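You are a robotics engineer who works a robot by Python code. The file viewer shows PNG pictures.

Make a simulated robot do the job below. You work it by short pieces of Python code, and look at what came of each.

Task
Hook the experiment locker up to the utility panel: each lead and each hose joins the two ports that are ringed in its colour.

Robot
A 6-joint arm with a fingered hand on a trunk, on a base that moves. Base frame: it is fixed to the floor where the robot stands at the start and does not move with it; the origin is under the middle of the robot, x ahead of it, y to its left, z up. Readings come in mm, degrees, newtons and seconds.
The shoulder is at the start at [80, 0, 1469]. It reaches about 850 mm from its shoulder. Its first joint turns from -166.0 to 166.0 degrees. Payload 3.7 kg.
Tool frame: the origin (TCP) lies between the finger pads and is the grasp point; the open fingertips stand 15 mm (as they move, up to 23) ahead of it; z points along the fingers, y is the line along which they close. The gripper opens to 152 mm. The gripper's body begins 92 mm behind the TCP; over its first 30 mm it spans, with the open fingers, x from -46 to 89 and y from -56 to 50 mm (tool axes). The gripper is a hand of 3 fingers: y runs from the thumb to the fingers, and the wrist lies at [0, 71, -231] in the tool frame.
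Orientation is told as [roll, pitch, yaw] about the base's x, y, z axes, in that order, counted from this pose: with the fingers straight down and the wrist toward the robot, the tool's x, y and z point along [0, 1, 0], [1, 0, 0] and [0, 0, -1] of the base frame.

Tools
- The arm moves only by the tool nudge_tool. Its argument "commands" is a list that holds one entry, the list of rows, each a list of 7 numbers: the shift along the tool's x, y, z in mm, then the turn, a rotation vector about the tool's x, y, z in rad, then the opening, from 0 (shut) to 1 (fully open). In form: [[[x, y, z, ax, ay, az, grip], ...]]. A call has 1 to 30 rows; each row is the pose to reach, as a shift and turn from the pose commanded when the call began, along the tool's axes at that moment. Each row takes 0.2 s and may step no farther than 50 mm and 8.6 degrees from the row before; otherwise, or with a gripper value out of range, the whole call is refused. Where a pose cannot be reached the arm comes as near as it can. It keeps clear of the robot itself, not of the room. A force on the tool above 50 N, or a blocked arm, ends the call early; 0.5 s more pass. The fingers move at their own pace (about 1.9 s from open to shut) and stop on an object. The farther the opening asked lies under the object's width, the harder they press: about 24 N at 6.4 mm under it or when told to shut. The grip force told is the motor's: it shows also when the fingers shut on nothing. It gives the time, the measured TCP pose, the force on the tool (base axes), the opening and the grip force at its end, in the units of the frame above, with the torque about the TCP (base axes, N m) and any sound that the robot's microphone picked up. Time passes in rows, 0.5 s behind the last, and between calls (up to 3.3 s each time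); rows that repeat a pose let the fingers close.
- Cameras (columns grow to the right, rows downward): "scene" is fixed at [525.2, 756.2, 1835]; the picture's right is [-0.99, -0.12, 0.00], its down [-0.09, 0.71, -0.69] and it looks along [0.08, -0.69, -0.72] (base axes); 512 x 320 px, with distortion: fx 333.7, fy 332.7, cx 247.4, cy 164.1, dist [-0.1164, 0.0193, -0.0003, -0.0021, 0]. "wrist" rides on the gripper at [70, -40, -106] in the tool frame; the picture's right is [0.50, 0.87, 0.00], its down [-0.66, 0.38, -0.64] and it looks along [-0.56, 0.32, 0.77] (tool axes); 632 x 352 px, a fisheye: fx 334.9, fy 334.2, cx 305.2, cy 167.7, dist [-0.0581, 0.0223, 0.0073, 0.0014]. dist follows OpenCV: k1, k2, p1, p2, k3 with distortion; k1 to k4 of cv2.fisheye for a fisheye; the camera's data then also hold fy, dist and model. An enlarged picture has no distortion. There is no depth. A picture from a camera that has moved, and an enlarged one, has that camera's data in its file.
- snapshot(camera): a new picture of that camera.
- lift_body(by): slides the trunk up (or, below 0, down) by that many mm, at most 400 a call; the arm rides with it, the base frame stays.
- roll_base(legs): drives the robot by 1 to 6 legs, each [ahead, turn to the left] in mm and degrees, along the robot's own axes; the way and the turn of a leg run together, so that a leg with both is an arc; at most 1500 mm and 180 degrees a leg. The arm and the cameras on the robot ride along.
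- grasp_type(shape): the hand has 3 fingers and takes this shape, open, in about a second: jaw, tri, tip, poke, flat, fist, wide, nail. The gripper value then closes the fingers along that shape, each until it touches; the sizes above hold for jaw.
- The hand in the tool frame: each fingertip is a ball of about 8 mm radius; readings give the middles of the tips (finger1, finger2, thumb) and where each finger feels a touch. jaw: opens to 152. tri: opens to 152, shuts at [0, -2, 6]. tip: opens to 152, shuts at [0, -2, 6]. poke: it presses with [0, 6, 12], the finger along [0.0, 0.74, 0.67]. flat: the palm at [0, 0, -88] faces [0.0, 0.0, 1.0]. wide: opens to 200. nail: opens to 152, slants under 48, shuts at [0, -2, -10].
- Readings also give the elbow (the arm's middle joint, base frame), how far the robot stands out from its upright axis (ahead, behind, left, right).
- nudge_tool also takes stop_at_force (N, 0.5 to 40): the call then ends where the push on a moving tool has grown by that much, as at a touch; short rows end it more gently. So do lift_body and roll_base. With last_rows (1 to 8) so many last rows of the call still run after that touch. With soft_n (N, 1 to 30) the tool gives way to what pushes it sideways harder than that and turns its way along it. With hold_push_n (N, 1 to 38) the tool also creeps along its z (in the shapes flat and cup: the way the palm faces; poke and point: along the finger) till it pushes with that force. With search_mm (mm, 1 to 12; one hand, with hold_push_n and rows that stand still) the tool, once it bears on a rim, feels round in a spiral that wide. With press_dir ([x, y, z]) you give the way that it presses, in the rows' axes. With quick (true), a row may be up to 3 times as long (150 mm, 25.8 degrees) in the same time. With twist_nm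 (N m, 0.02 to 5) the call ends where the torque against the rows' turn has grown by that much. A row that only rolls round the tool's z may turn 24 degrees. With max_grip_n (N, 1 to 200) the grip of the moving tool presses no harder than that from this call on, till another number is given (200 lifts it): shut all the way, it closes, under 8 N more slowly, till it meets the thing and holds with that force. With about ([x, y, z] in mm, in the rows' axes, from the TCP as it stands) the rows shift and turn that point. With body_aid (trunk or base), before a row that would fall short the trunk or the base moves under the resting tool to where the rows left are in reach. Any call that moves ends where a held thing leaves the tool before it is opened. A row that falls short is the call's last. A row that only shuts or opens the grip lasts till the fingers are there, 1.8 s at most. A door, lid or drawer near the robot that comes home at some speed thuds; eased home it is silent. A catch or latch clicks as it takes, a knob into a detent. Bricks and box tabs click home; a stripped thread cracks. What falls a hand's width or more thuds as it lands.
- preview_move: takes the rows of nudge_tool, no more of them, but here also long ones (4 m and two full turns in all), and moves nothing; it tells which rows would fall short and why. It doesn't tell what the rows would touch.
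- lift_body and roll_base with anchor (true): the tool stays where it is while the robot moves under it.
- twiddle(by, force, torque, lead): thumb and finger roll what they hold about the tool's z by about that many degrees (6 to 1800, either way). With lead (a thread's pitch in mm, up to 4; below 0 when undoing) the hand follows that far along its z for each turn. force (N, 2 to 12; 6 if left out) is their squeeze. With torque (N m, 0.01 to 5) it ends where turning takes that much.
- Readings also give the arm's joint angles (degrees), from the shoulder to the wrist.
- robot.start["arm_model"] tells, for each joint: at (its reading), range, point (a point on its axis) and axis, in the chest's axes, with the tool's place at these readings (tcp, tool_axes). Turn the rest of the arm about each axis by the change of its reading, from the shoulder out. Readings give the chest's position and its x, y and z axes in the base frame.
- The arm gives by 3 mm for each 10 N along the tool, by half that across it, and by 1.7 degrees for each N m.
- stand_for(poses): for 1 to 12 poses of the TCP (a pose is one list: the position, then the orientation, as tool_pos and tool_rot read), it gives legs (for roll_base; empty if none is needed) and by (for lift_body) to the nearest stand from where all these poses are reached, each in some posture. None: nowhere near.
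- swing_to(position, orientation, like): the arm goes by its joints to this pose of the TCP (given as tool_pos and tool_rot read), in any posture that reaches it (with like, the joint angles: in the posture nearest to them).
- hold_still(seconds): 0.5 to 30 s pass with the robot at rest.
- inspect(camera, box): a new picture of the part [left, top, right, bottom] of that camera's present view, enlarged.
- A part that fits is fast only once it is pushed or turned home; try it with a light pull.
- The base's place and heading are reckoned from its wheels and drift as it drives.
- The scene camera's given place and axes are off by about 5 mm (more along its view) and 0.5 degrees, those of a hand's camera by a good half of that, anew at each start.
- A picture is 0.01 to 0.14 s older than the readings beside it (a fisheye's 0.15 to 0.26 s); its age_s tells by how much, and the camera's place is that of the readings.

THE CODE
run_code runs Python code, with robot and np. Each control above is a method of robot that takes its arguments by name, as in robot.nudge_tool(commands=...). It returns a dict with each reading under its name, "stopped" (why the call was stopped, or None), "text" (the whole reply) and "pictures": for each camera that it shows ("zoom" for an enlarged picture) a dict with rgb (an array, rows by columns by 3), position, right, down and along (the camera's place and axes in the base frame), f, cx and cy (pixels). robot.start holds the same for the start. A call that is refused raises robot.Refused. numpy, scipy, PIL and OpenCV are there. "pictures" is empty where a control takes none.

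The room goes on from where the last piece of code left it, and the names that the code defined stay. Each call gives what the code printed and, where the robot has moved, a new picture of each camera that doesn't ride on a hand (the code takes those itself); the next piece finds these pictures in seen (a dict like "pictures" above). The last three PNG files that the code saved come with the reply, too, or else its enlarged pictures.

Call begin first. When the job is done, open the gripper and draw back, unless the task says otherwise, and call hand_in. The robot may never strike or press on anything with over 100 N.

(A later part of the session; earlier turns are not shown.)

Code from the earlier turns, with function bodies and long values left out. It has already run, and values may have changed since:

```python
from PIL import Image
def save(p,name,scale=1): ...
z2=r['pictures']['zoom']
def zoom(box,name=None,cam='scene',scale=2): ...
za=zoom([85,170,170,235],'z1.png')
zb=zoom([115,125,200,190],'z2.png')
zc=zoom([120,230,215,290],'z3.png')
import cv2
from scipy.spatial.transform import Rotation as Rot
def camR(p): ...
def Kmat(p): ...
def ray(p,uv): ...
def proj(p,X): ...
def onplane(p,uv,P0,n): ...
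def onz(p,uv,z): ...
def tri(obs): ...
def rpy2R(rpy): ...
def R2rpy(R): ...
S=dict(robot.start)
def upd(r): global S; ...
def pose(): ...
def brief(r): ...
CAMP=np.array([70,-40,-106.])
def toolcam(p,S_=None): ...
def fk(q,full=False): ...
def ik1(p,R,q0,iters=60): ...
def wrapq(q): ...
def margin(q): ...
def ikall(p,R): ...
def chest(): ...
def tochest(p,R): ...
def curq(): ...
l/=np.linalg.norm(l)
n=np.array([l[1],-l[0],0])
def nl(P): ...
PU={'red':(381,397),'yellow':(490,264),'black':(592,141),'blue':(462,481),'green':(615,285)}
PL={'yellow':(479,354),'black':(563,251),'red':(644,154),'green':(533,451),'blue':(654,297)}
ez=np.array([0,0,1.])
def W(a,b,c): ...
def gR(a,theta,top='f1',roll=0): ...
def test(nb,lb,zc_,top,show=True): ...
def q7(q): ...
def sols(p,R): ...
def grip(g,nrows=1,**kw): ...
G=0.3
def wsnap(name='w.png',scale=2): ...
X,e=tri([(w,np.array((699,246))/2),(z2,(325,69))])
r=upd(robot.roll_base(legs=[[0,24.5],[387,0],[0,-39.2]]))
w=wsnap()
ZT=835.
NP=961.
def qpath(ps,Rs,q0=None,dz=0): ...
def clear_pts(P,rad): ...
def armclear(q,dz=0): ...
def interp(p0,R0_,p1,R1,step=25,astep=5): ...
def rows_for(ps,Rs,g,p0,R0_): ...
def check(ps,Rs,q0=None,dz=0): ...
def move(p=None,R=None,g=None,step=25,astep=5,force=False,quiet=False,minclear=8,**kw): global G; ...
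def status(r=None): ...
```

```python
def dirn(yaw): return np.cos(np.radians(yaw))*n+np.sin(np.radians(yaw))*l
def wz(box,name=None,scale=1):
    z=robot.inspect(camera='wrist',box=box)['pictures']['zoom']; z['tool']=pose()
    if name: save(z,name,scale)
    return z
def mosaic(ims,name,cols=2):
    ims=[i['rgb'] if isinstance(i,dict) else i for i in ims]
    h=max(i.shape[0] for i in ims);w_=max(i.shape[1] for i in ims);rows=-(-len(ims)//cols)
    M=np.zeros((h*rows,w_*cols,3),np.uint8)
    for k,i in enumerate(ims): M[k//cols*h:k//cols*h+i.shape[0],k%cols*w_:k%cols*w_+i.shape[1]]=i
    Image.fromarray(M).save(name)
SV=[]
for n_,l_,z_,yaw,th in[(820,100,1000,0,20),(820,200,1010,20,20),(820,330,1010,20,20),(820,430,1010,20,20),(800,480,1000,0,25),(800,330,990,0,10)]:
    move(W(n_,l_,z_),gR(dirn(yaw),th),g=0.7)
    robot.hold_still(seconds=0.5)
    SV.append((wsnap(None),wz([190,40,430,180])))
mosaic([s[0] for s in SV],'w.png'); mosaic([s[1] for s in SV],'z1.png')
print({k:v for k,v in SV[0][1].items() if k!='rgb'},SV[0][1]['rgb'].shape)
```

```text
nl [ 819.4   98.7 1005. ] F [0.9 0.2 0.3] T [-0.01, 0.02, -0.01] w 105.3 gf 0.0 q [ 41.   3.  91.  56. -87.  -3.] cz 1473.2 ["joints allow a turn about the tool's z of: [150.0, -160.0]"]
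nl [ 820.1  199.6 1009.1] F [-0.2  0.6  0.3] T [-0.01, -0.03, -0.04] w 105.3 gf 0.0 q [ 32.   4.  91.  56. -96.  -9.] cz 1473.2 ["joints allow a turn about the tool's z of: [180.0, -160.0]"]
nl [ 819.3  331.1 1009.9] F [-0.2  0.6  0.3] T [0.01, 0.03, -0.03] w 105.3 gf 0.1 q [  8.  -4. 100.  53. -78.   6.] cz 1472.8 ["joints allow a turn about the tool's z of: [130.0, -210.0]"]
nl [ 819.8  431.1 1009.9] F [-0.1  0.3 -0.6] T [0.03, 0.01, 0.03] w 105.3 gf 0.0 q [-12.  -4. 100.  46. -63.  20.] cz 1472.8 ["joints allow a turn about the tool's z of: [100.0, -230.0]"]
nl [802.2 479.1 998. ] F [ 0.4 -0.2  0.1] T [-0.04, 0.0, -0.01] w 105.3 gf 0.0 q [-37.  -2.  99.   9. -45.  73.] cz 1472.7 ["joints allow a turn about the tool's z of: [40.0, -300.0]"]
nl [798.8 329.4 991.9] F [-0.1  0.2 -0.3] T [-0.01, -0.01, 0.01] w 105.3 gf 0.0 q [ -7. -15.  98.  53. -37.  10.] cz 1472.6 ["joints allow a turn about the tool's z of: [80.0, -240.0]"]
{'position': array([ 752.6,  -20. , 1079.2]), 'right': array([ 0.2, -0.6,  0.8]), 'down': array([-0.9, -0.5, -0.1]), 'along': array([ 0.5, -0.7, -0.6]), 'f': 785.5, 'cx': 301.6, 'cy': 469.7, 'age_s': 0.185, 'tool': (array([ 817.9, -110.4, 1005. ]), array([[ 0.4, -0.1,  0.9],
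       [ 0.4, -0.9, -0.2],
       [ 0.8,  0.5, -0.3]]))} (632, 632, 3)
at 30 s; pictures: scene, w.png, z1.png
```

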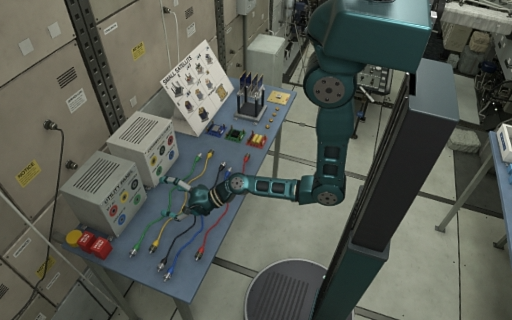

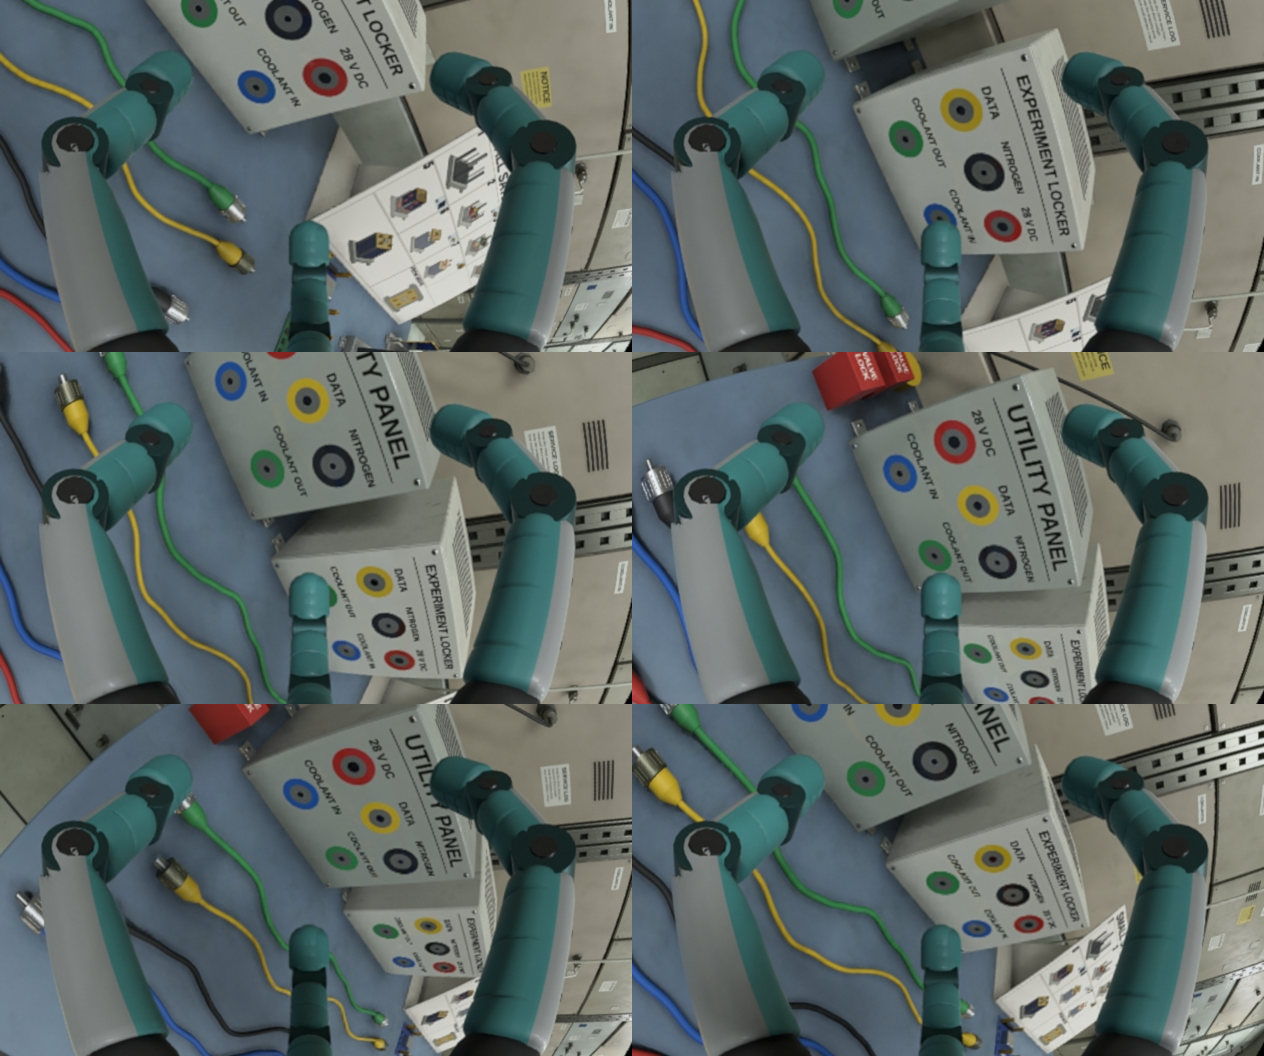

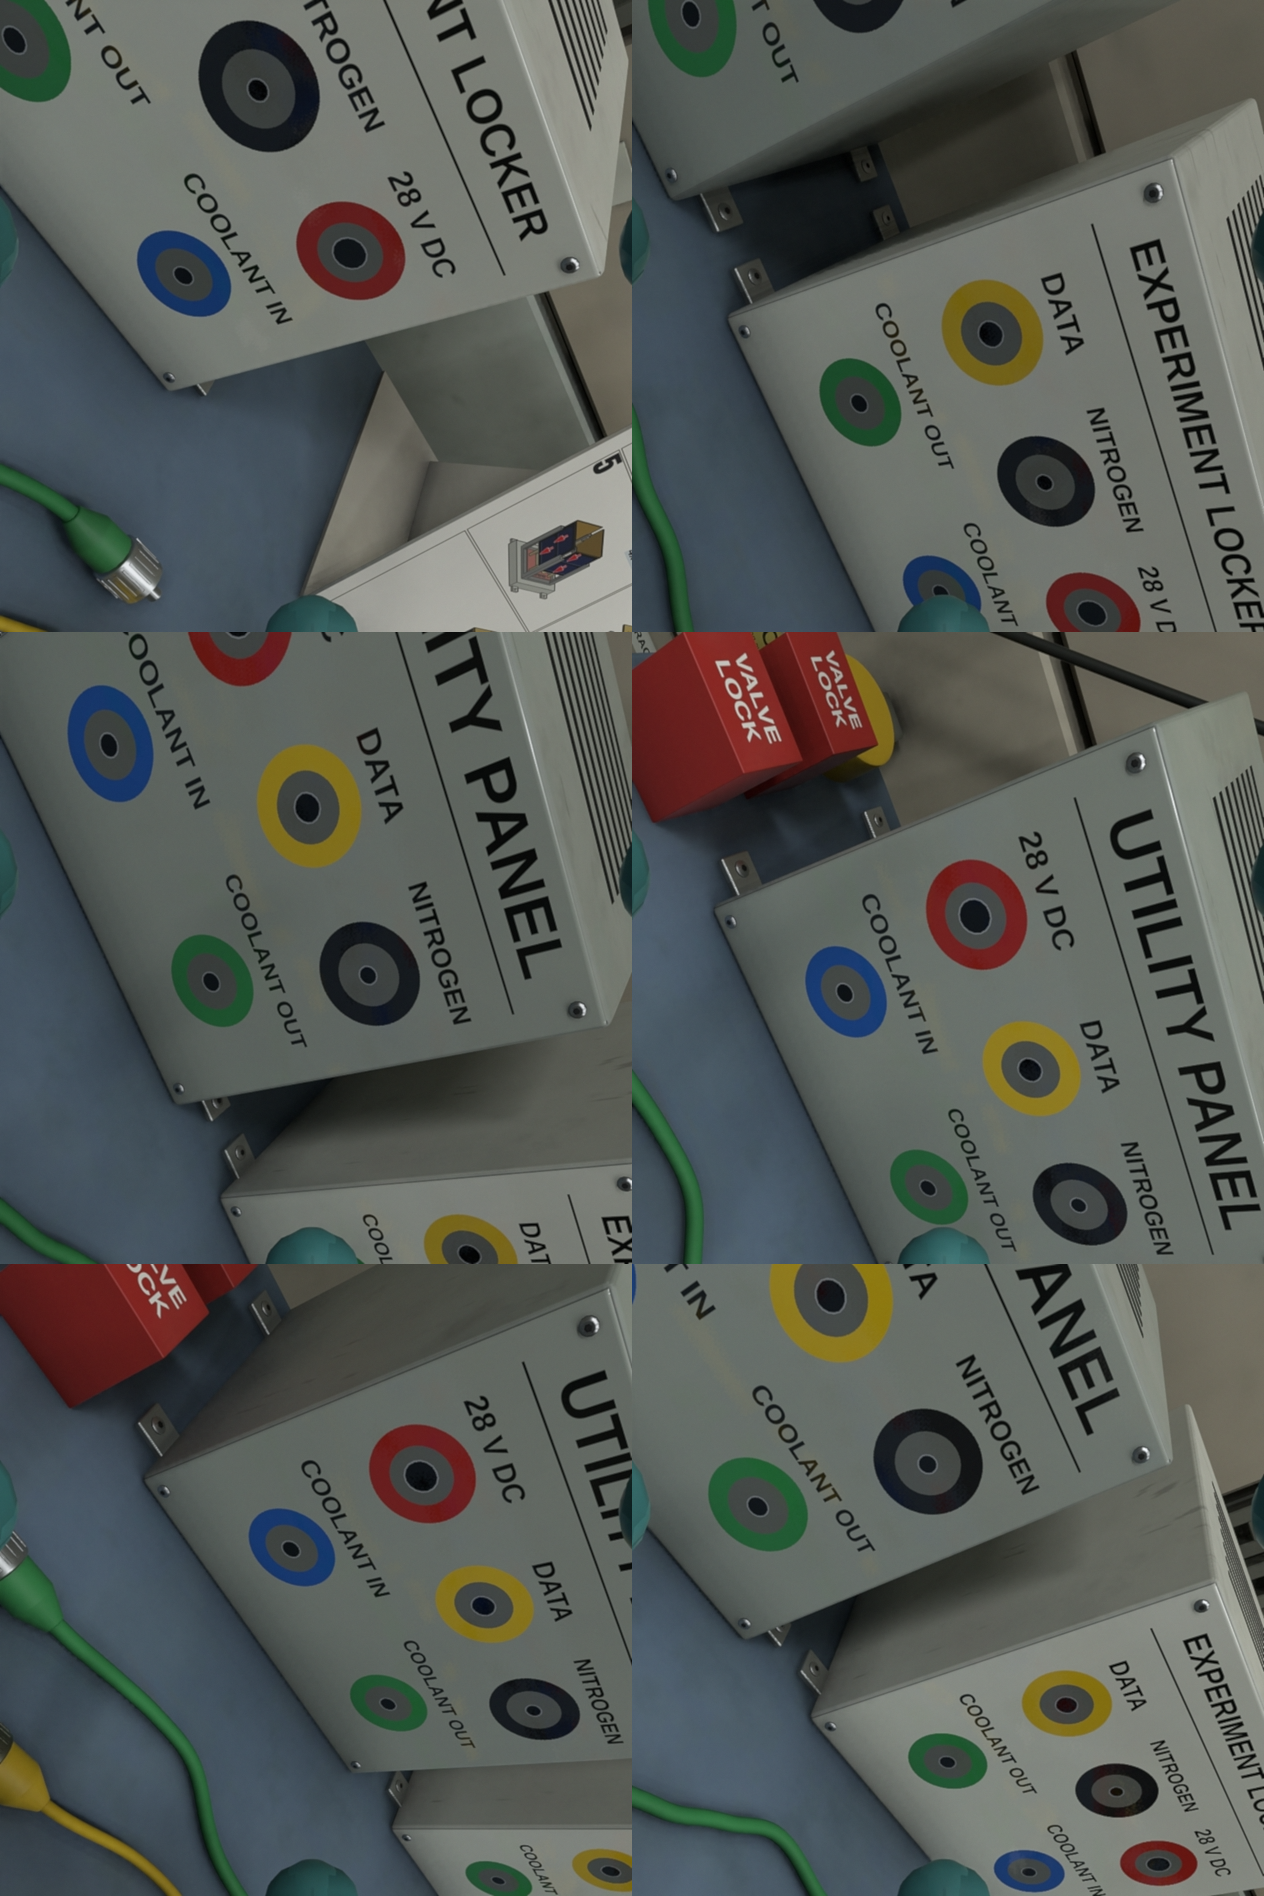

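```python
from scipy import ndimage as ndi
from scipy.optimize import least_squares
def refine_dark(p,uv,rad=22):
    g=p['rgb'].astype(float).mean(2); u,v=int(round(uv[0])),int(round(uv[1]))
    y0,x0=max(0,v-rad),max(0,u-rad)
    pa=ndi.gaussian_filter(g[y0:v+rad+1,x0:u+rad+1],0.7)
    c=np.median(g[v-1:v+2,u-1:u+2]); 
    m=pa<c+22; lab,_=ndi.label(m); k=lab[v-y0,u-x0]
    if k==0: return np.array(uv,float)
    m=ndi.binary_fill_holes(lab==k); cy,cx=ndi.center_of_mass(m)
    o=np.array([cx+x0,cy+y0])
    return o if np.linalg.norm(o-uv)<3 else np.array(uv,float)
man=[{'Lgreen':(14,41),'Lblack':(258,89),'Lred':(349,253),'Lblue':(183,275)},
{'Ugreen':(691,14),'Lyellow':(990,334),'Lgreen':(859,403),'Lblack':(1044,482),'Lred':(1092,613)},
{'Ublue':(109,744),'Uyellow':(307,807),'Ugreen':(211,981),'Ublack':(368,974),'Lyellow':(469,1253)},
{'Ured':(975,915),'Ublue':(845,992),'Uyellow':(1030,1069),'Ugreen':(928,1187),'Ublack':(1078,1205)},
{'Ured':(421,1475),'Ublue':(291,1548),'Uyellow':(483,1605),'Ugreen':(388,1704),'Ublack':(533,1710),'Lgreen':(498,1881),'Lyellow':(610,1870)},
{'Uyellow':(830,1295),'Ugreen':(758,1505),'Ublack':(927,1463),'Lyellow':(1066,1705),'Lgreen':(947,1762),'Lblack':(1116,1791),'Lred':(1158,1863),'Lblue':(1029,1872)}]
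OBS=[]
for i,m in enumerate(man):
    for k,uv in m.items():
        uv=np.array(uv)-[i%2*632,i//2*632]; OBS.append((i,k,refine_dark(SV[i][1],uv)))
names=sorted({k for _,k,_ in OBS})
for k in names:
    X,e=tri([(SV[i][1],uv) for i,kk,uv in OBS if kk==k]);print(k,nl(X),np.round(e,1))
for s in SV:
    t,R=s[1]['tool']; print(R.T@(s[1]['position']-t),np.round(R.T@camR(s[1]),4).ravel().tolist())
```

```text
Lblack [966.6 119.6 945.9] [0.5 1.5 1.4]
Lblue [966.1  71.3 875.2] [0.6 0.6]
Lgreen [967.2 168.  875.8] [0.5 1.7 0.7 1.3]
Lred [966.3  57.5 945.6] [0.5 1.6 1.3]
Lyellow [966.  182.  946.1] [1.8 0.8 0.7 1. ]
Ublack [969.5 306.3 944.6] [0.1 0.7 0.4 0.2]
Ublue [969.9 417.5 875. ] [0.1 0.3 0.2]
Ugreen [967.9 322.  876.2] [2.  1.  0.6 0.5 1.1]
Ured [969.3 431.5 945.7] [0. 0.]
Uyellow [969.8 368.8 944.9] [0.2 0.4 0.3 0. ]
[  71.   -41.7 -105.6] [0.4995, -0.6603, -0.5608, 0.8663, 0.3817, 0.3222, 0.0013, -0.6467, 0.7627]
[  71.7  -40.3 -104.3] [0.5012, -0.6627, -0.5564, 0.8653, 0.3839, 0.3222, 0.0001, -0.643, 0.7659]
[  68.3  -39.8 -106.6] [0.5013, -0.6623, -0.5568, 0.8652, 0.3849, 0.3212, 0.0015, -0.6428, 0.766]
[  69.5  -38.9 -105.8] [0.5006, -0.6645, -0.5548, 0.8657, 0.3859, 0.3189, 0.0022, -0.64, 0.7684]
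[  71.   -40.5 -107.3] [0.5, -0.663, -0.5571, 0.866, 0.3843, 0.3199, 0.0019, -0.6424, 0.7663]
[  70.2  -40.1 -106.7] [0.4995, -0.6621, -0.5587, 0.8663, 0.3825, 0.3212, 0.001, -0.6444, 0.7647]
at 30 s; pictures: none, as the robot has not moved
```

```python
r=robot.inspect(camera='wrist',box=[190,40,430,180]); print(r['text'])
def corr(p,dt,dr):
    q=dict(p);R=camR(p);R2=R@Rot.from_rotvec(dr).as_matrix()
    q['position']=p['position']+R@dt;q['right'],q['down'],q['along']=R2.T
    return q
# layout parameters
def layout(x):
    yaw,n0,lU,lL,z0,dx,dy,dz=x
    nn=np.array([np.cos(yaw),np.sin(yaw),0]);ll=np.array([-np.sin(yaw),np.cos(yaw),0])
    f=lambda a,b:n0*nn+a*ll+b*ez
    return {'Ured':f(lU+dx,z0+dz),'Uyellow':f(lU,z0+dz),'Ublack':f(lU-dx,z0+dz),'Ublue':f(lU+dy,z0),'Ugreen':f(lU-dy,z0),
            'Lyellow':f(lL+dx,z0+dz),'Lblack':f(lL,z0+dz),'Lred':f(lL-dx,z0+dz),'Lgreen':f(lL+dy,z0),'Lblue':f(lL-dy,z0)}
def res(x):
    L=layout(x[:8]);m=x[8:14];o=[]
    cams=[corr(corr(SV[i][1],m[:3],m[3:]),x[14+6*i:17+6*i],x[17+6*i:20+6*i]) for i in range(6)]
    for i,k,uv in OBS: o+=list((proj(cams[i],L[k])-uv)/0.5)
    o+=list(m[:3]/3)+list(m[3:]/np.radians(.3))
    for i in range(6): o+=list(x[14+6*i:17+6*i]/0.8)+list(x[17+6*i:20+6*i]/np.radians(.15))
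    return np.array(o)
x0=np.r_[np.radians(-14.5),967,368,120,875,62.3,48,70,np.zeros(42)]
sol=least_squares(res,x0,x_scale='jac');x=sol.x
print(np.degrees(x[0]),x[1:8],'mount',x[8:11],np.round(np.degrees(x[11:14]),2).tolist())
print(np.abs(res(x)[:2*len(OBS)]*0.5).max(), np.std(res(x)[:2*len(OBS)]*0.5))
for i in range(6): print(x[14+6*i:17+6*i],np.round(np.degrees(x[17+6*i:20+6*i]),2).tolist())
cov=np.linalg.inv(sol.jac.T@sol.jac);print(np.round(np.sqrt(np.diag(cov))[:14],4).tolist())
```

```text
2.35 times; it has an f, cx and cy of its own
-14.9457381451472 [965.8 377.5 127.4 875.   62.   48.   70. ] mount [-1.4 -1.8 -0.4] [-0.16, 0.04, -0.23]
0.26070247116598466 0.10239919019129977
[-0.1 -0.1  0. ] [0.01, 0.05, -0.08]
[-0.4  0.8  0.3] [-0.12, -0.08, -0.0]
[ 0.1 -0.6  0.1] [0.07, 0.01, -0.01]
[ 0.1  0.  -0.7] [-0.04, 0.01, 0.0]
[0.2 0.2 0.3] [-0.01, -0.01, 0.01]
[ 0.1 -0.4 -0.1] [0.06, 0.03, 0.03]
[0.003, 2.1563, 2.8629, 2.9717, 2.8287, 0.212, 0.1689, 0.2666, 2.3843, 1.8815, 2.2053, 0.0027, 0.0022, 0.002]
at 30 s; pictures: 048_zoom.png
```

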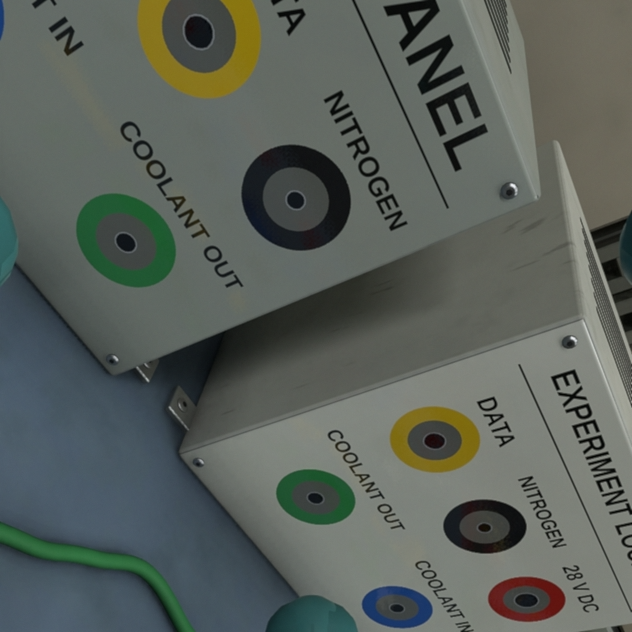

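```python
LAY=x[:8].copy(); MOUNT=x[8:14].copy()
yaw=LAY[0]; n=np.array([np.cos(yaw),np.sin(yaw),0]); l=np.array([-np.sin(yaw),np.cos(yaw),0]); Cb=np.array([n,l,ez]).T
PORT=layout(LAY); NP=LAY[1]
SVc=[corr(corr(SV[i][1],MOUNT[:3],MOUNT[3:]),x[14+6*i:17+6*i],x[17+6*i:20+6*i]) for i in range(6)]
SVf=[corr(corr(SV[i][0],MOUNT[:3],MOUNT[3:]),x[14+6*i:17+6*i],x[17+6*i:20+6*i]) for i in range(6)]
sobs=[(za,'U'+k,refine_dark(za,(np.array(uv)-.5)/2,10)) for k,uv in PU.items()]+[(zb,'L'+k,refine_dark(zb,(np.array(uv)-.5)/2,10)) for k,uv in PL.items()]
def sres(y):
    o=[]
    for p,k,uv in sobs: o+=list((proj(corr(p,y[:3],y[3:]),PORT[k])-uv)/0.3)
    return np.r_[o,y[:3]/10,y[3:]/np.radians(.8)]
so=least_squares(sres,np.zeros(6),x_scale='jac');SC=so.x;print(SC[:3],np.degrees(SC[3:]),np.abs(sres(SC)[:20]*.3).max(), np.sqrt(np.diag(np.linalg.inv(so.jac.T@so.jac)))[:3])
sc=lambda p:corr(p,SC[:3],SC[3:])
# bottom corners of boxes
print(nl(onplane(SVc[0],(172,391),PORT['Lred'],n)),nl(onplane(SVc[2],(178,1103-632),PORT['Lred'],n)),nl(onplane(SVc[3],(716-632,908-632),PORT['Lred'],n)),nl(onplane(SVc[3],(1155-632,729-632),PORT['Lred'],n)))
def rectify(p,O,ex,ey,xr,yr,res=0.2):
    xs=np.arange(xr[0],xr[1],res);ys=np.arange(yr[1],yr[0],-res)
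    X=O+xs[None,:,None]*ex+ys[:,None,None]*ey
    uv=proj(p,X.reshape(-1,3)).reshape(len(ys),len(xs),2).astype(np.float32)
    return cv2.remap(p['rgb'],uv[...,0],uv[...,1],cv2.INTER_CUBIC)
ims=[rectify(SVc[i],PORT[k],-l,ez,(-20,20),(-20,20),0.1) for i,k in[(3,'Ured'),(2,'Uyellow'),(5,'Ublack'),(2,'Ublue'),(5,'Ugreen')]]
mosaic(ims,'z1.png',3)
```

```text
[-5.4 -1.3 -9. ] [-0.3  0.3  0.3] 0.13144936350877856 [2.7 2.7 1.1]
[965.8  28.8 827.8] [965.8 279.5 827.9] [965.8 475.7 827.6] [ 965.8  475.1 1021.8]
at 30 s; pictures: z1.png
```

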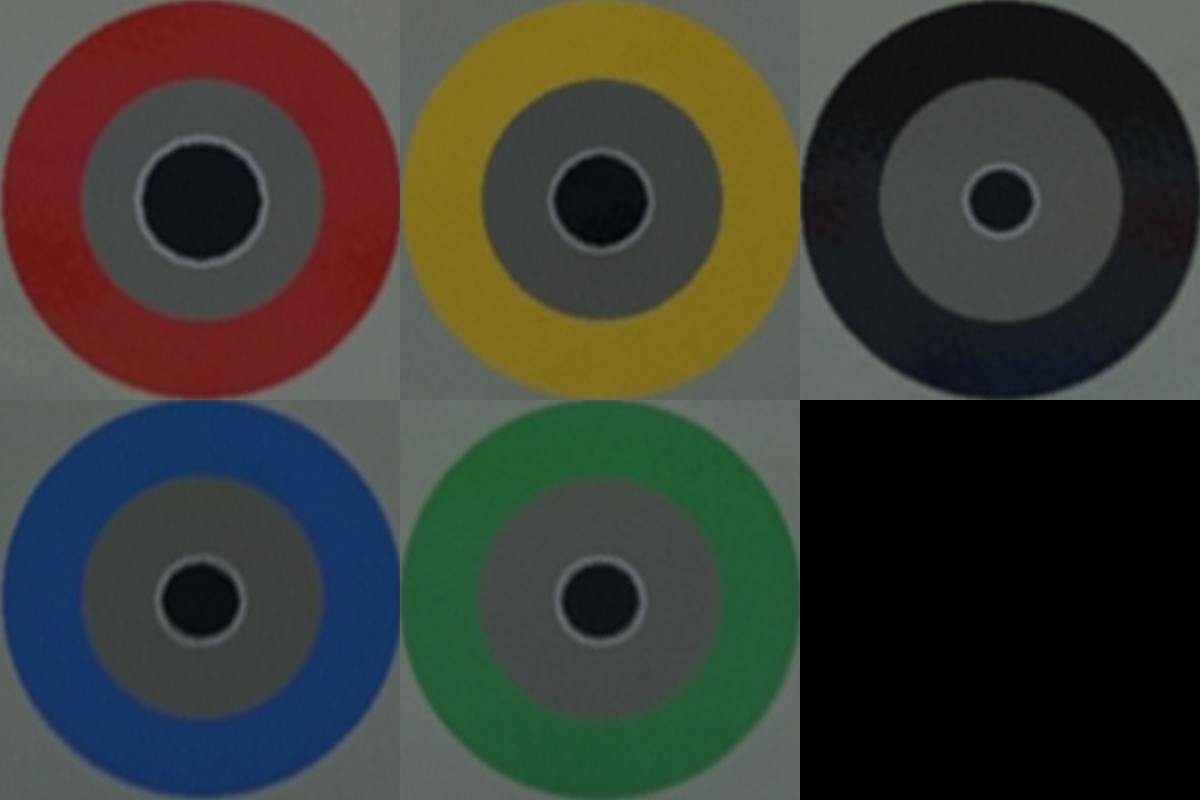

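```python
ZT=827.
def grid(im,xr,yr,res,stepmm=10,lab=True):
    im=im.copy()
    for xx in np.arange(np.ceil(xr[0]/stepmm)*stepmm,xr[1],stepmm):
        u=int(round((xx-xr[0])/res)); ov=im.copy(); cv2.line(ov,(u,0),(u,im.shape[0]),(255,255,255),1); im=cv2.addWeighted(ov,.25,im,.75,0)
        if lab: cv2.putText(im,'%d'%xx,(u+2,12),cv2.FONT_HERSHEY_SIMPLEX,.4,(255,255,0),1)
    for yy in np.arange(np.ceil(yr[0]/stepmm)*stepmm,yr[1],stepmm):
        v=int(round((yr[1]-yy)/res)); ov=im.copy(); cv2.line(ov,(0,v),(im.shape[1],v),(255,255,255),1); im=cv2.addWeighted(ov,.25,im,.75,0)
        if lab: cv2.putText(im,'%d'%yy,(2,v-2),cv2.FONT_HERSHEY_SIMPLEX,.4,(255,255,0),1)
    return im
def topview(p,lr,nr,z=None,res=0.2,st=10):
    z=ZT+10 if z is None else z
    im=rectify(p,W(0,0,z),l,-n,lr,(-nr[1],-nr[0]),res)   # x = l (left to the right), y = -n
    return grid(im,lr,(-nr[1],-nr[0]),res,st)
Image.fromarray(topview(sc(zc),(390,570),(650,900),res=0.2)).save('z1.png')
Image.fromarray(topview(SVc[0],(-30,70),(830,920),res=0.125)).save('z2.png')
```

```text
at 30 s; pictures: z1.png, z2.png
```

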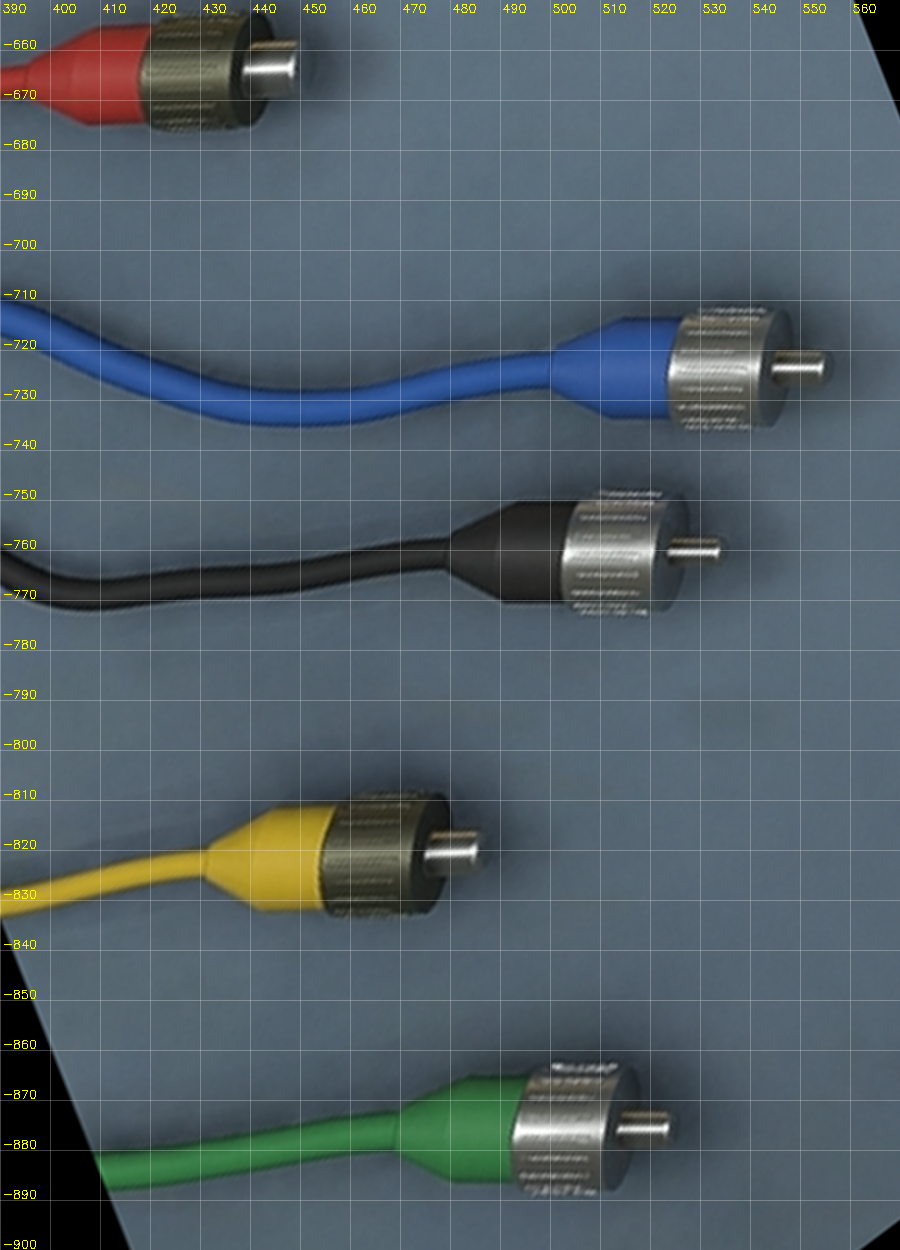

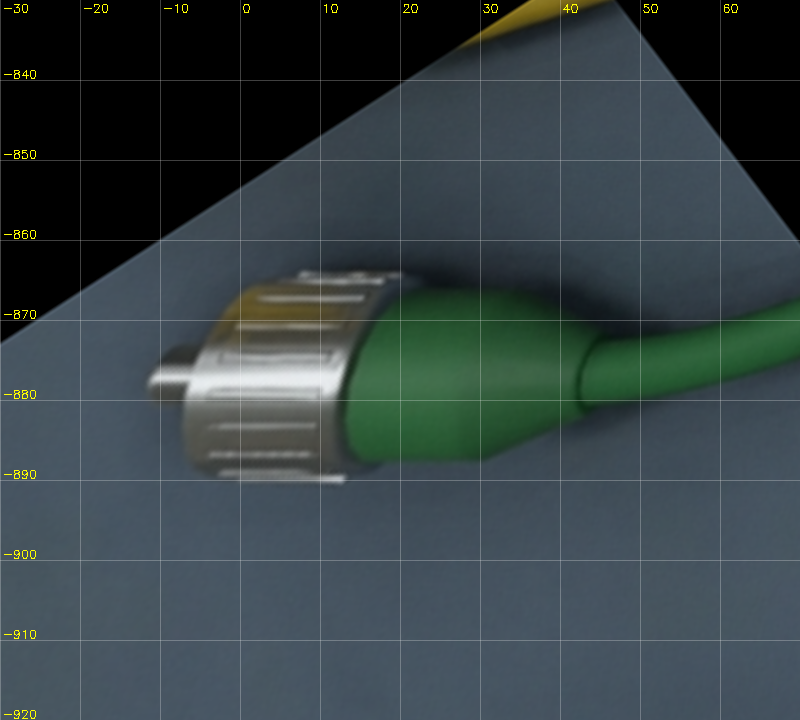

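```python
def wc(p): return corr(p,MOUNT[:3],MOUNT[3:])
CAM_R=np.array([[0.5,0.8660,0],[-0.6628,0.3827,-0.6436],[-0.5574,0.3218,0.7654]]).T
def tcam(p):
    q=dict(p);q['position']=CAMP.copy();q['right'],q['down'],q['along']=CAM_R.T
    return wc(q)
def sphere_outline(p,C,r,k=60):
    d=C-p['position'];D=np.linalg.norm(d);d/=D
    a=np.cross(d,[0.3,0.2,0.9]);a/=np.linalg.norm(a);b=np.cross(d,a);t=np.linspace(0,2*np.pi,k)
    return proj(p,C-d*r*r/D+r*np.sqrt(1-r*r/D/D)*(np.cos(t)[:,None]*a+np.sin(t)[:,None]*b))
def poly(im,uv,col=(255,255,0),s=1):
    cv2.polylines(im,[np.round(((uv+.5)*s-.5)*16).astype(np.int32)],False,col,1,cv2.LINE_AA,4)
ims=[];TIPC=[]
for g in(0.16,0.6):
    G=g;r=grip(g,3);r=upd(robot.hold_still(seconds=0.5))
    z=wz([200,60,420,240] if g<.3 else [140,10,480,280]);zt_=tcam(z);im=z['rgb'].copy()
    TIPC.append((z,r['fingertips']));print(r['fingertips'],r['gripper_width'])
    for C in r['fingertips']: poly(im,sphere_outline(zt_,np.array(C,float),8))
    ims.append(im)
    t,R=z['tool'];print(R.T@(z['position']-t))
mosaic(ims,'z1.png')
```

```text
[[18.2, 10.2, 5.8], [-17.4, 9.9, 6.2], [0.2, -20.2, 6.0]] 24.9
[  70.1  -40.2 -106.8]
[[45.5, 27.5, 6.2], [-47.3, 27.2, 5.3], [0.2, -54.6, 5.3]] 90.7
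[  70.1  -40.2 -106.9]
at 35 s; pictures: scene, z1.png
```

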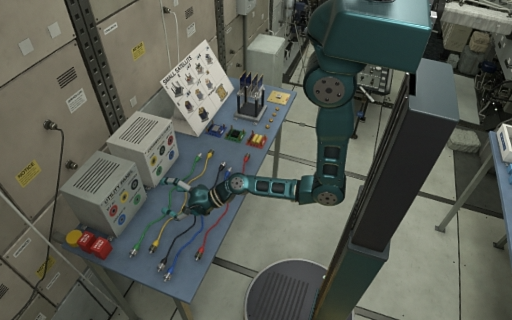

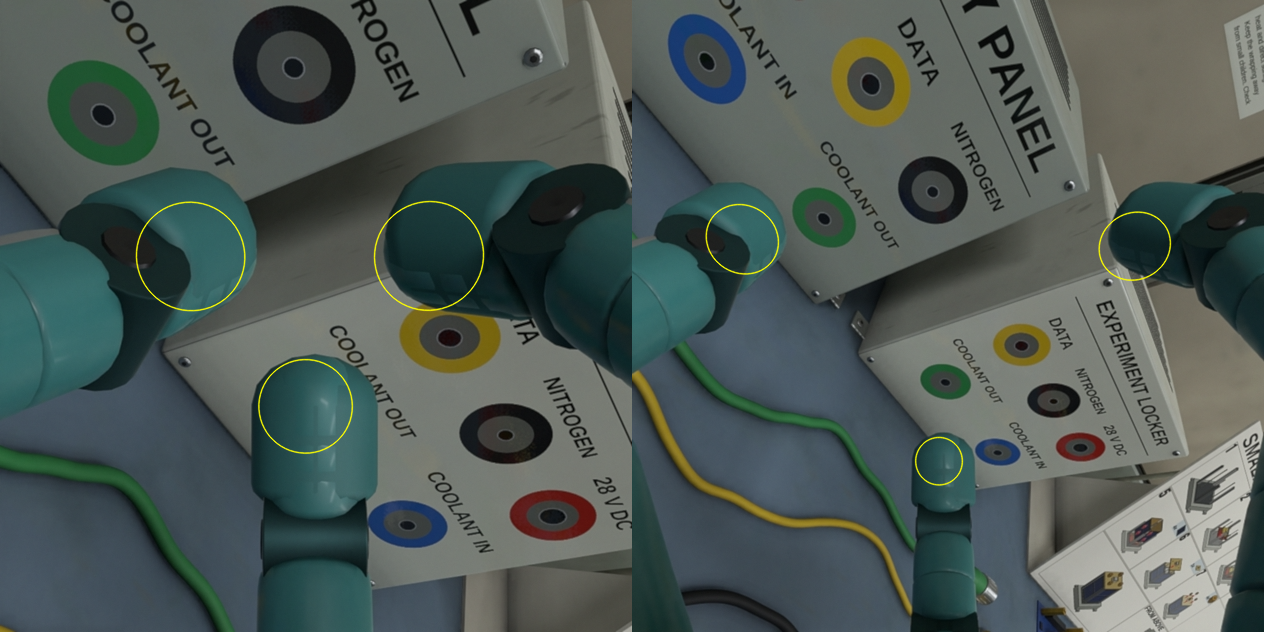

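```python
def ringfit(p,k,P=None):
    """centre of port k in picture p (pixel), from the outer edge of the grey disc and ring, on the rectified plane"""
    P=PORT[k] if P is None else P
    uv=proj(p,P+np.array([[0,0,0]])+np.array([20*l,-20*l,20*ez,-20*ez,0*ez]))
    h,w_=p['rgb'].shape[:2]
    if (P-p['position'])@p['along']<30 or uv[4].min()<8 or uv[4,0]>w_-8 or uv[4,1]>h-8: return None
    res_=0.2;im=rectify(p,P,-l,ez,(-30,30),(-30,30),res_).astype(np.float32)
    gx=cv2.Sobel(cv2.GaussianBlur(im,(0,0),1.5),cv2.CV_32F,1,0);gy=cv2.Sobel(cv2.GaussianBlur(im,(0,0),1.5),cv2.CV_32F,0,1)
    t=np.linspace(0,2*np.pi,90,endpoint=False);ct,st=np.cos(t),np.sin(t)
    def edge(cx,cy,r):
        u=(cx+r/res_*ct).astype(np.float32)[None];v=(cy+r/res_*st).astype(np.float32)[None]
        a=cv2.remap(gx,u,v,cv2.INTER_LINEAR)[0]*ct[:,None]+cv2.remap(gy,u,v,cv2.INTER_LINEAR)[0]*st[:,None]
        return np.linalg.norm(a,axis=1)
    best=max(((np.minimum(edge(cx,cy,20),40).mean()+np.minimum(edge(cx,cy,12.1),40).mean(),cx,cy) for cx in range(111,190,3) for cy in range(111,190,3)))
    _,cx,cy=best
    pts=[];
    for r0 in(20,12.1):
        rs=r0+np.arange(-1.2,1.21,0.05);E=np.array([edge(cx,cy,r) for r in rs]);j=E.argmax(0);ok=(E.max(0)>12)&(j>2)&(j<len(rs)-3)
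        pts+=[(cx+rs[a]/res_*c,cy+rs[a]/res_*s,r0) for a,c,s,o in zip(j,ct,st,ok) if o]
    pts=np.array(pts)
    if len(pts)<50: return None
    f=lambda y:np.hypot(pts[:,0]-y[0],pts[:,1]-y[1])*res_-pts[:,2]-y[2]
    y=least_squares(f,[cx,cy,0],loss='cauchy',f_scale=.1).x
    inl=np.abs(f(y))<.25
    if inl.sum()<80: return None
    return proj(p,P+(y[0]*res_-30)*(-l)+(30-y[1]*res_)*ez)
def findports(p): 
    o={k:ringfit(p,k) for k in PORT}; return {k:v for k,v in o.items() if v is not None}
for i in(0,3,5):
    f=findports(wc(SV[i][1])); print({k:(v-next((uv for ii,kk,uv in OBS if ii==i and kk==k),v*np.nan)).round(1).tolist() for k,v in f.items()})
cands=[(800,330,990,10,15,-50),(800,330,1000,0,20,-100),(800,300,1000,0,15,0),(800,280,1000,-10,20,45),(800,250,1020,-20,35,70),(830,300,1020,35,40,0)]
p0,Ra=pose();q=curq()
for n_,l_,z_,yw,th,ro in cands:
    p1,R1=W(n_,l_,z_),gR(dirn(yw),th,'f1',ro);c=check(*interp(p0,Ra,p1,R1),q0=q);print(c);q=c['qend'];p0,Ra=p1,R1
```

```text
{'Lblack': [0.3, -0.1], 'Lred': [0.2, -0.1], 'Lgreen': [0.6, 0.1], 'Lblue': [0.4, -0.5]}
{'Ured': [0.2, 0.2], 'Uyellow': [0.2, -0.0], 'Ublack': [0.2, -0.3], 'Ublue': [0.5, -0.0], 'Ugreen': [0.2, -0.3]}
{'Uyellow': [0.2, 0.5], 'Ublack': [0.1, -0.2], 'Ugreen': [0.2, -0.2], 'Lyellow': [-0.0, -0.3], 'Lblack': [-0.2, -0.3], 'Lred': [-0.2, -0.3], 'Lgreen': [0.0, -0.3], 'Lblue': [-0.2, -0.6]}
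{'ok': True, 'margin': np.float64(40.4), 'clear': array([349., 274., 197., 166., 129., 142.]), 'qend': array([ -9., -12., 107.,   8., -59.,   3.])}
{'ok': True, 'margin': np.float64(35.1), 'clear': array([326., 281., 243., 192., 140., 113.]), 'qend': array([-30.,  -7., 104., -40., -80.,   6.])}
{'ok': True, 'margin': np.float64(36.1), 'clear': array([328., 280., 217., 186., 147., 115.]), 'qend': array([  2., -14., 103.,  50., -50.,  14.])}
{'ok': True, 'margin': np.float64(44.2), 'clear': array([361., 275., 188., 181., 147., 228.]), 'qend': array([ -1., -16.,  98.,  93., -27.,  17.])}
{'ok': True, 'margin': np.float64(37.8), 'clear': array([366., 278., 194., 189., 164., 226.]), 'qend': array([ -7., -16., 109.,  15., -10., 126.])}
{'ok': True, 'margin': np.float64(2.6), 'clear': array([283., 275., 232., 212., 166., 222.]), 'qend': array([  13.,   13.,   95.,   45., -112.,   13.])}
at 35 s; pictures: none, as the robot has not moved
```

```python
def rest(): return upd(robot.hold_still(seconds=0.5))
SV2=[]
for n_,l_,z_,yw,th,ro in cands[:5]:
    move(W(n_,l_,z_),gR(dirn(yw),th,'f1',ro),g=0.7); rest()
    SV2.append(wz([180,30,440,290]))
mosaic(SV2,'z1.png',3)
views=[s[1] for s in SV]+SV2
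fo=[findports(wc(v)) for v in views];print([len(f) for f in fo])
def res2(x):
    L=layout(x[:8]);m=x[8:14];o=[]
    for i,v in enumerate(views):
        c=corr(corr(v,m[:3],m[3:]),x[14+6*i:17+6*i],x[17+6*i:20+6*i])
        for k,uv in fo[i].items(): o+=list((proj(c,L[k])-uv)/0.3)
    o+=list(m[:3]/3)+list(m[3:]/np.radians(.3))+list((x[5:8]-[62,48,70])/.02)
    for i in range(len(views)): o+=list(x[14+6*i:17+6*i]/0.6)+list(x[17+6*i:20+6*i]/np.radians(.1))
    return np.array(o)
sol=least_squares(res2,np.r_[LAY,MOUNT,np.zeros(6*len(views))],x_scale='jac',loss='soft_l1');x=sol.x
print(np.degrees(x[0]),x[1:8],'mount',x[8:11],np.round(np.degrees(x[11:14]),2).tolist())
for i in range(len(views)): print(x[14+6*i:17+6*i],np.round(np.degrees(x[17+6*i:20+6*i]),2).tolist())
cov=np.linalg.inv(sol.jac.T@sol.jac);print(np.round(np.sqrt(np.diag(cov))[:14],4).tolist())
```

```text
nl [799.4 329.9 990.8] F [ 0.7 -0.5 -0.2] T [-0.02, 0.03, 0.01] w 103.6 gf 0.1 q [ -9. -12. 106.   8. -59.   2.] cz 1472.6 ["joints allow a turn about the tool's z of: [150.0, -180.0]"]
nl [798.5 330.  997.7] F [-0.2  0.1 -0.5] T [0.0, 0.03, 0.01] w 103.7 gf 0.1 q [-30.  -6. 104. -40. -80.   7.] cz 1472.6 ["joints allow a turn about the tool's z of: [180.0, -150.0]"]
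nl [ 801.9  299.9 1000.4] F [-0.6  0.4  0.3] T [0.0, -0.03, 0.01] w 103.7 gf 0.0 q [  2. -14. 103.  50. -49.  14.] cz 1472.6 ["joints allow a turn about the tool's z of: [90.0, -240.0]"]
nl [799.5 280.1 999.3] F [ 0.4 -0.3 -0.1] T [-0.03, 0.0, -0.01] w 103.7 gf 0.1 q [ -1. -16.  98.  92. -28.  19.] cz 1472.6 ["joints allow a turn about the tool's z of: [30.0, -300.0]"]
nl [ 800.   250.1 1020.6] F [ 0.6  0.2 -0.1] T [0.04, 0.01, -0.02] w 103.7 gf 0.0 q [ -7. -16. 109.  16.  -9. 124.] cz 1472.6 ["joints allow a turn about the tool's z of: [0.0, 0.0]"]
[4, 6, 5, 5, 7, 8, 6, 1, 6, 5, 2]
-14.957103092530723 [966.2 375.9 125.9 872.8  62.   48.   70. ] mount [-2.1 -0.4  1.5] [-0.22, 0.0, -0.25]
[-0.  -0.5  0.3] [0.01, 0.06, -0.08]
[-0.5  0.9  0.4] [-0.09, -0.09, 0.01]
[ 0.1 -0.6  0. ] [0.05, 0.0, -0.01]
[ 0.   0.1 -0.9] [-0.04, 0.01, 0.01]
[0.3 0.2 0.6] [0.05, 0.02, 0.01]
[ 0.2 -0.6  0.1] [0.05, 0.03, 0.01]
[-0.  -0.7 -0.4] [0.1, 0.02, -0.07]
[-0.3  0.2  0.1] [-0.03, -0.03, -0.01]
[0.  0.1 0.2] [-0.01, -0.04, 0.05]
[ 0.3  0.3 -0.1] [-0.06, 0.06, 0.07]
[-0.2  0.5 -0.4] [-0.04, -0.04, -0.03]
[0.002, 1.3629, 1.8485, 1.8576, 0.7059, 0.0191, 0.0184, 0.0194, 0.5061, 0.8792, 1.1238, 0.0018, 0.001, 0.0013]
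at 51 s; pictures: scene, z1.png
```

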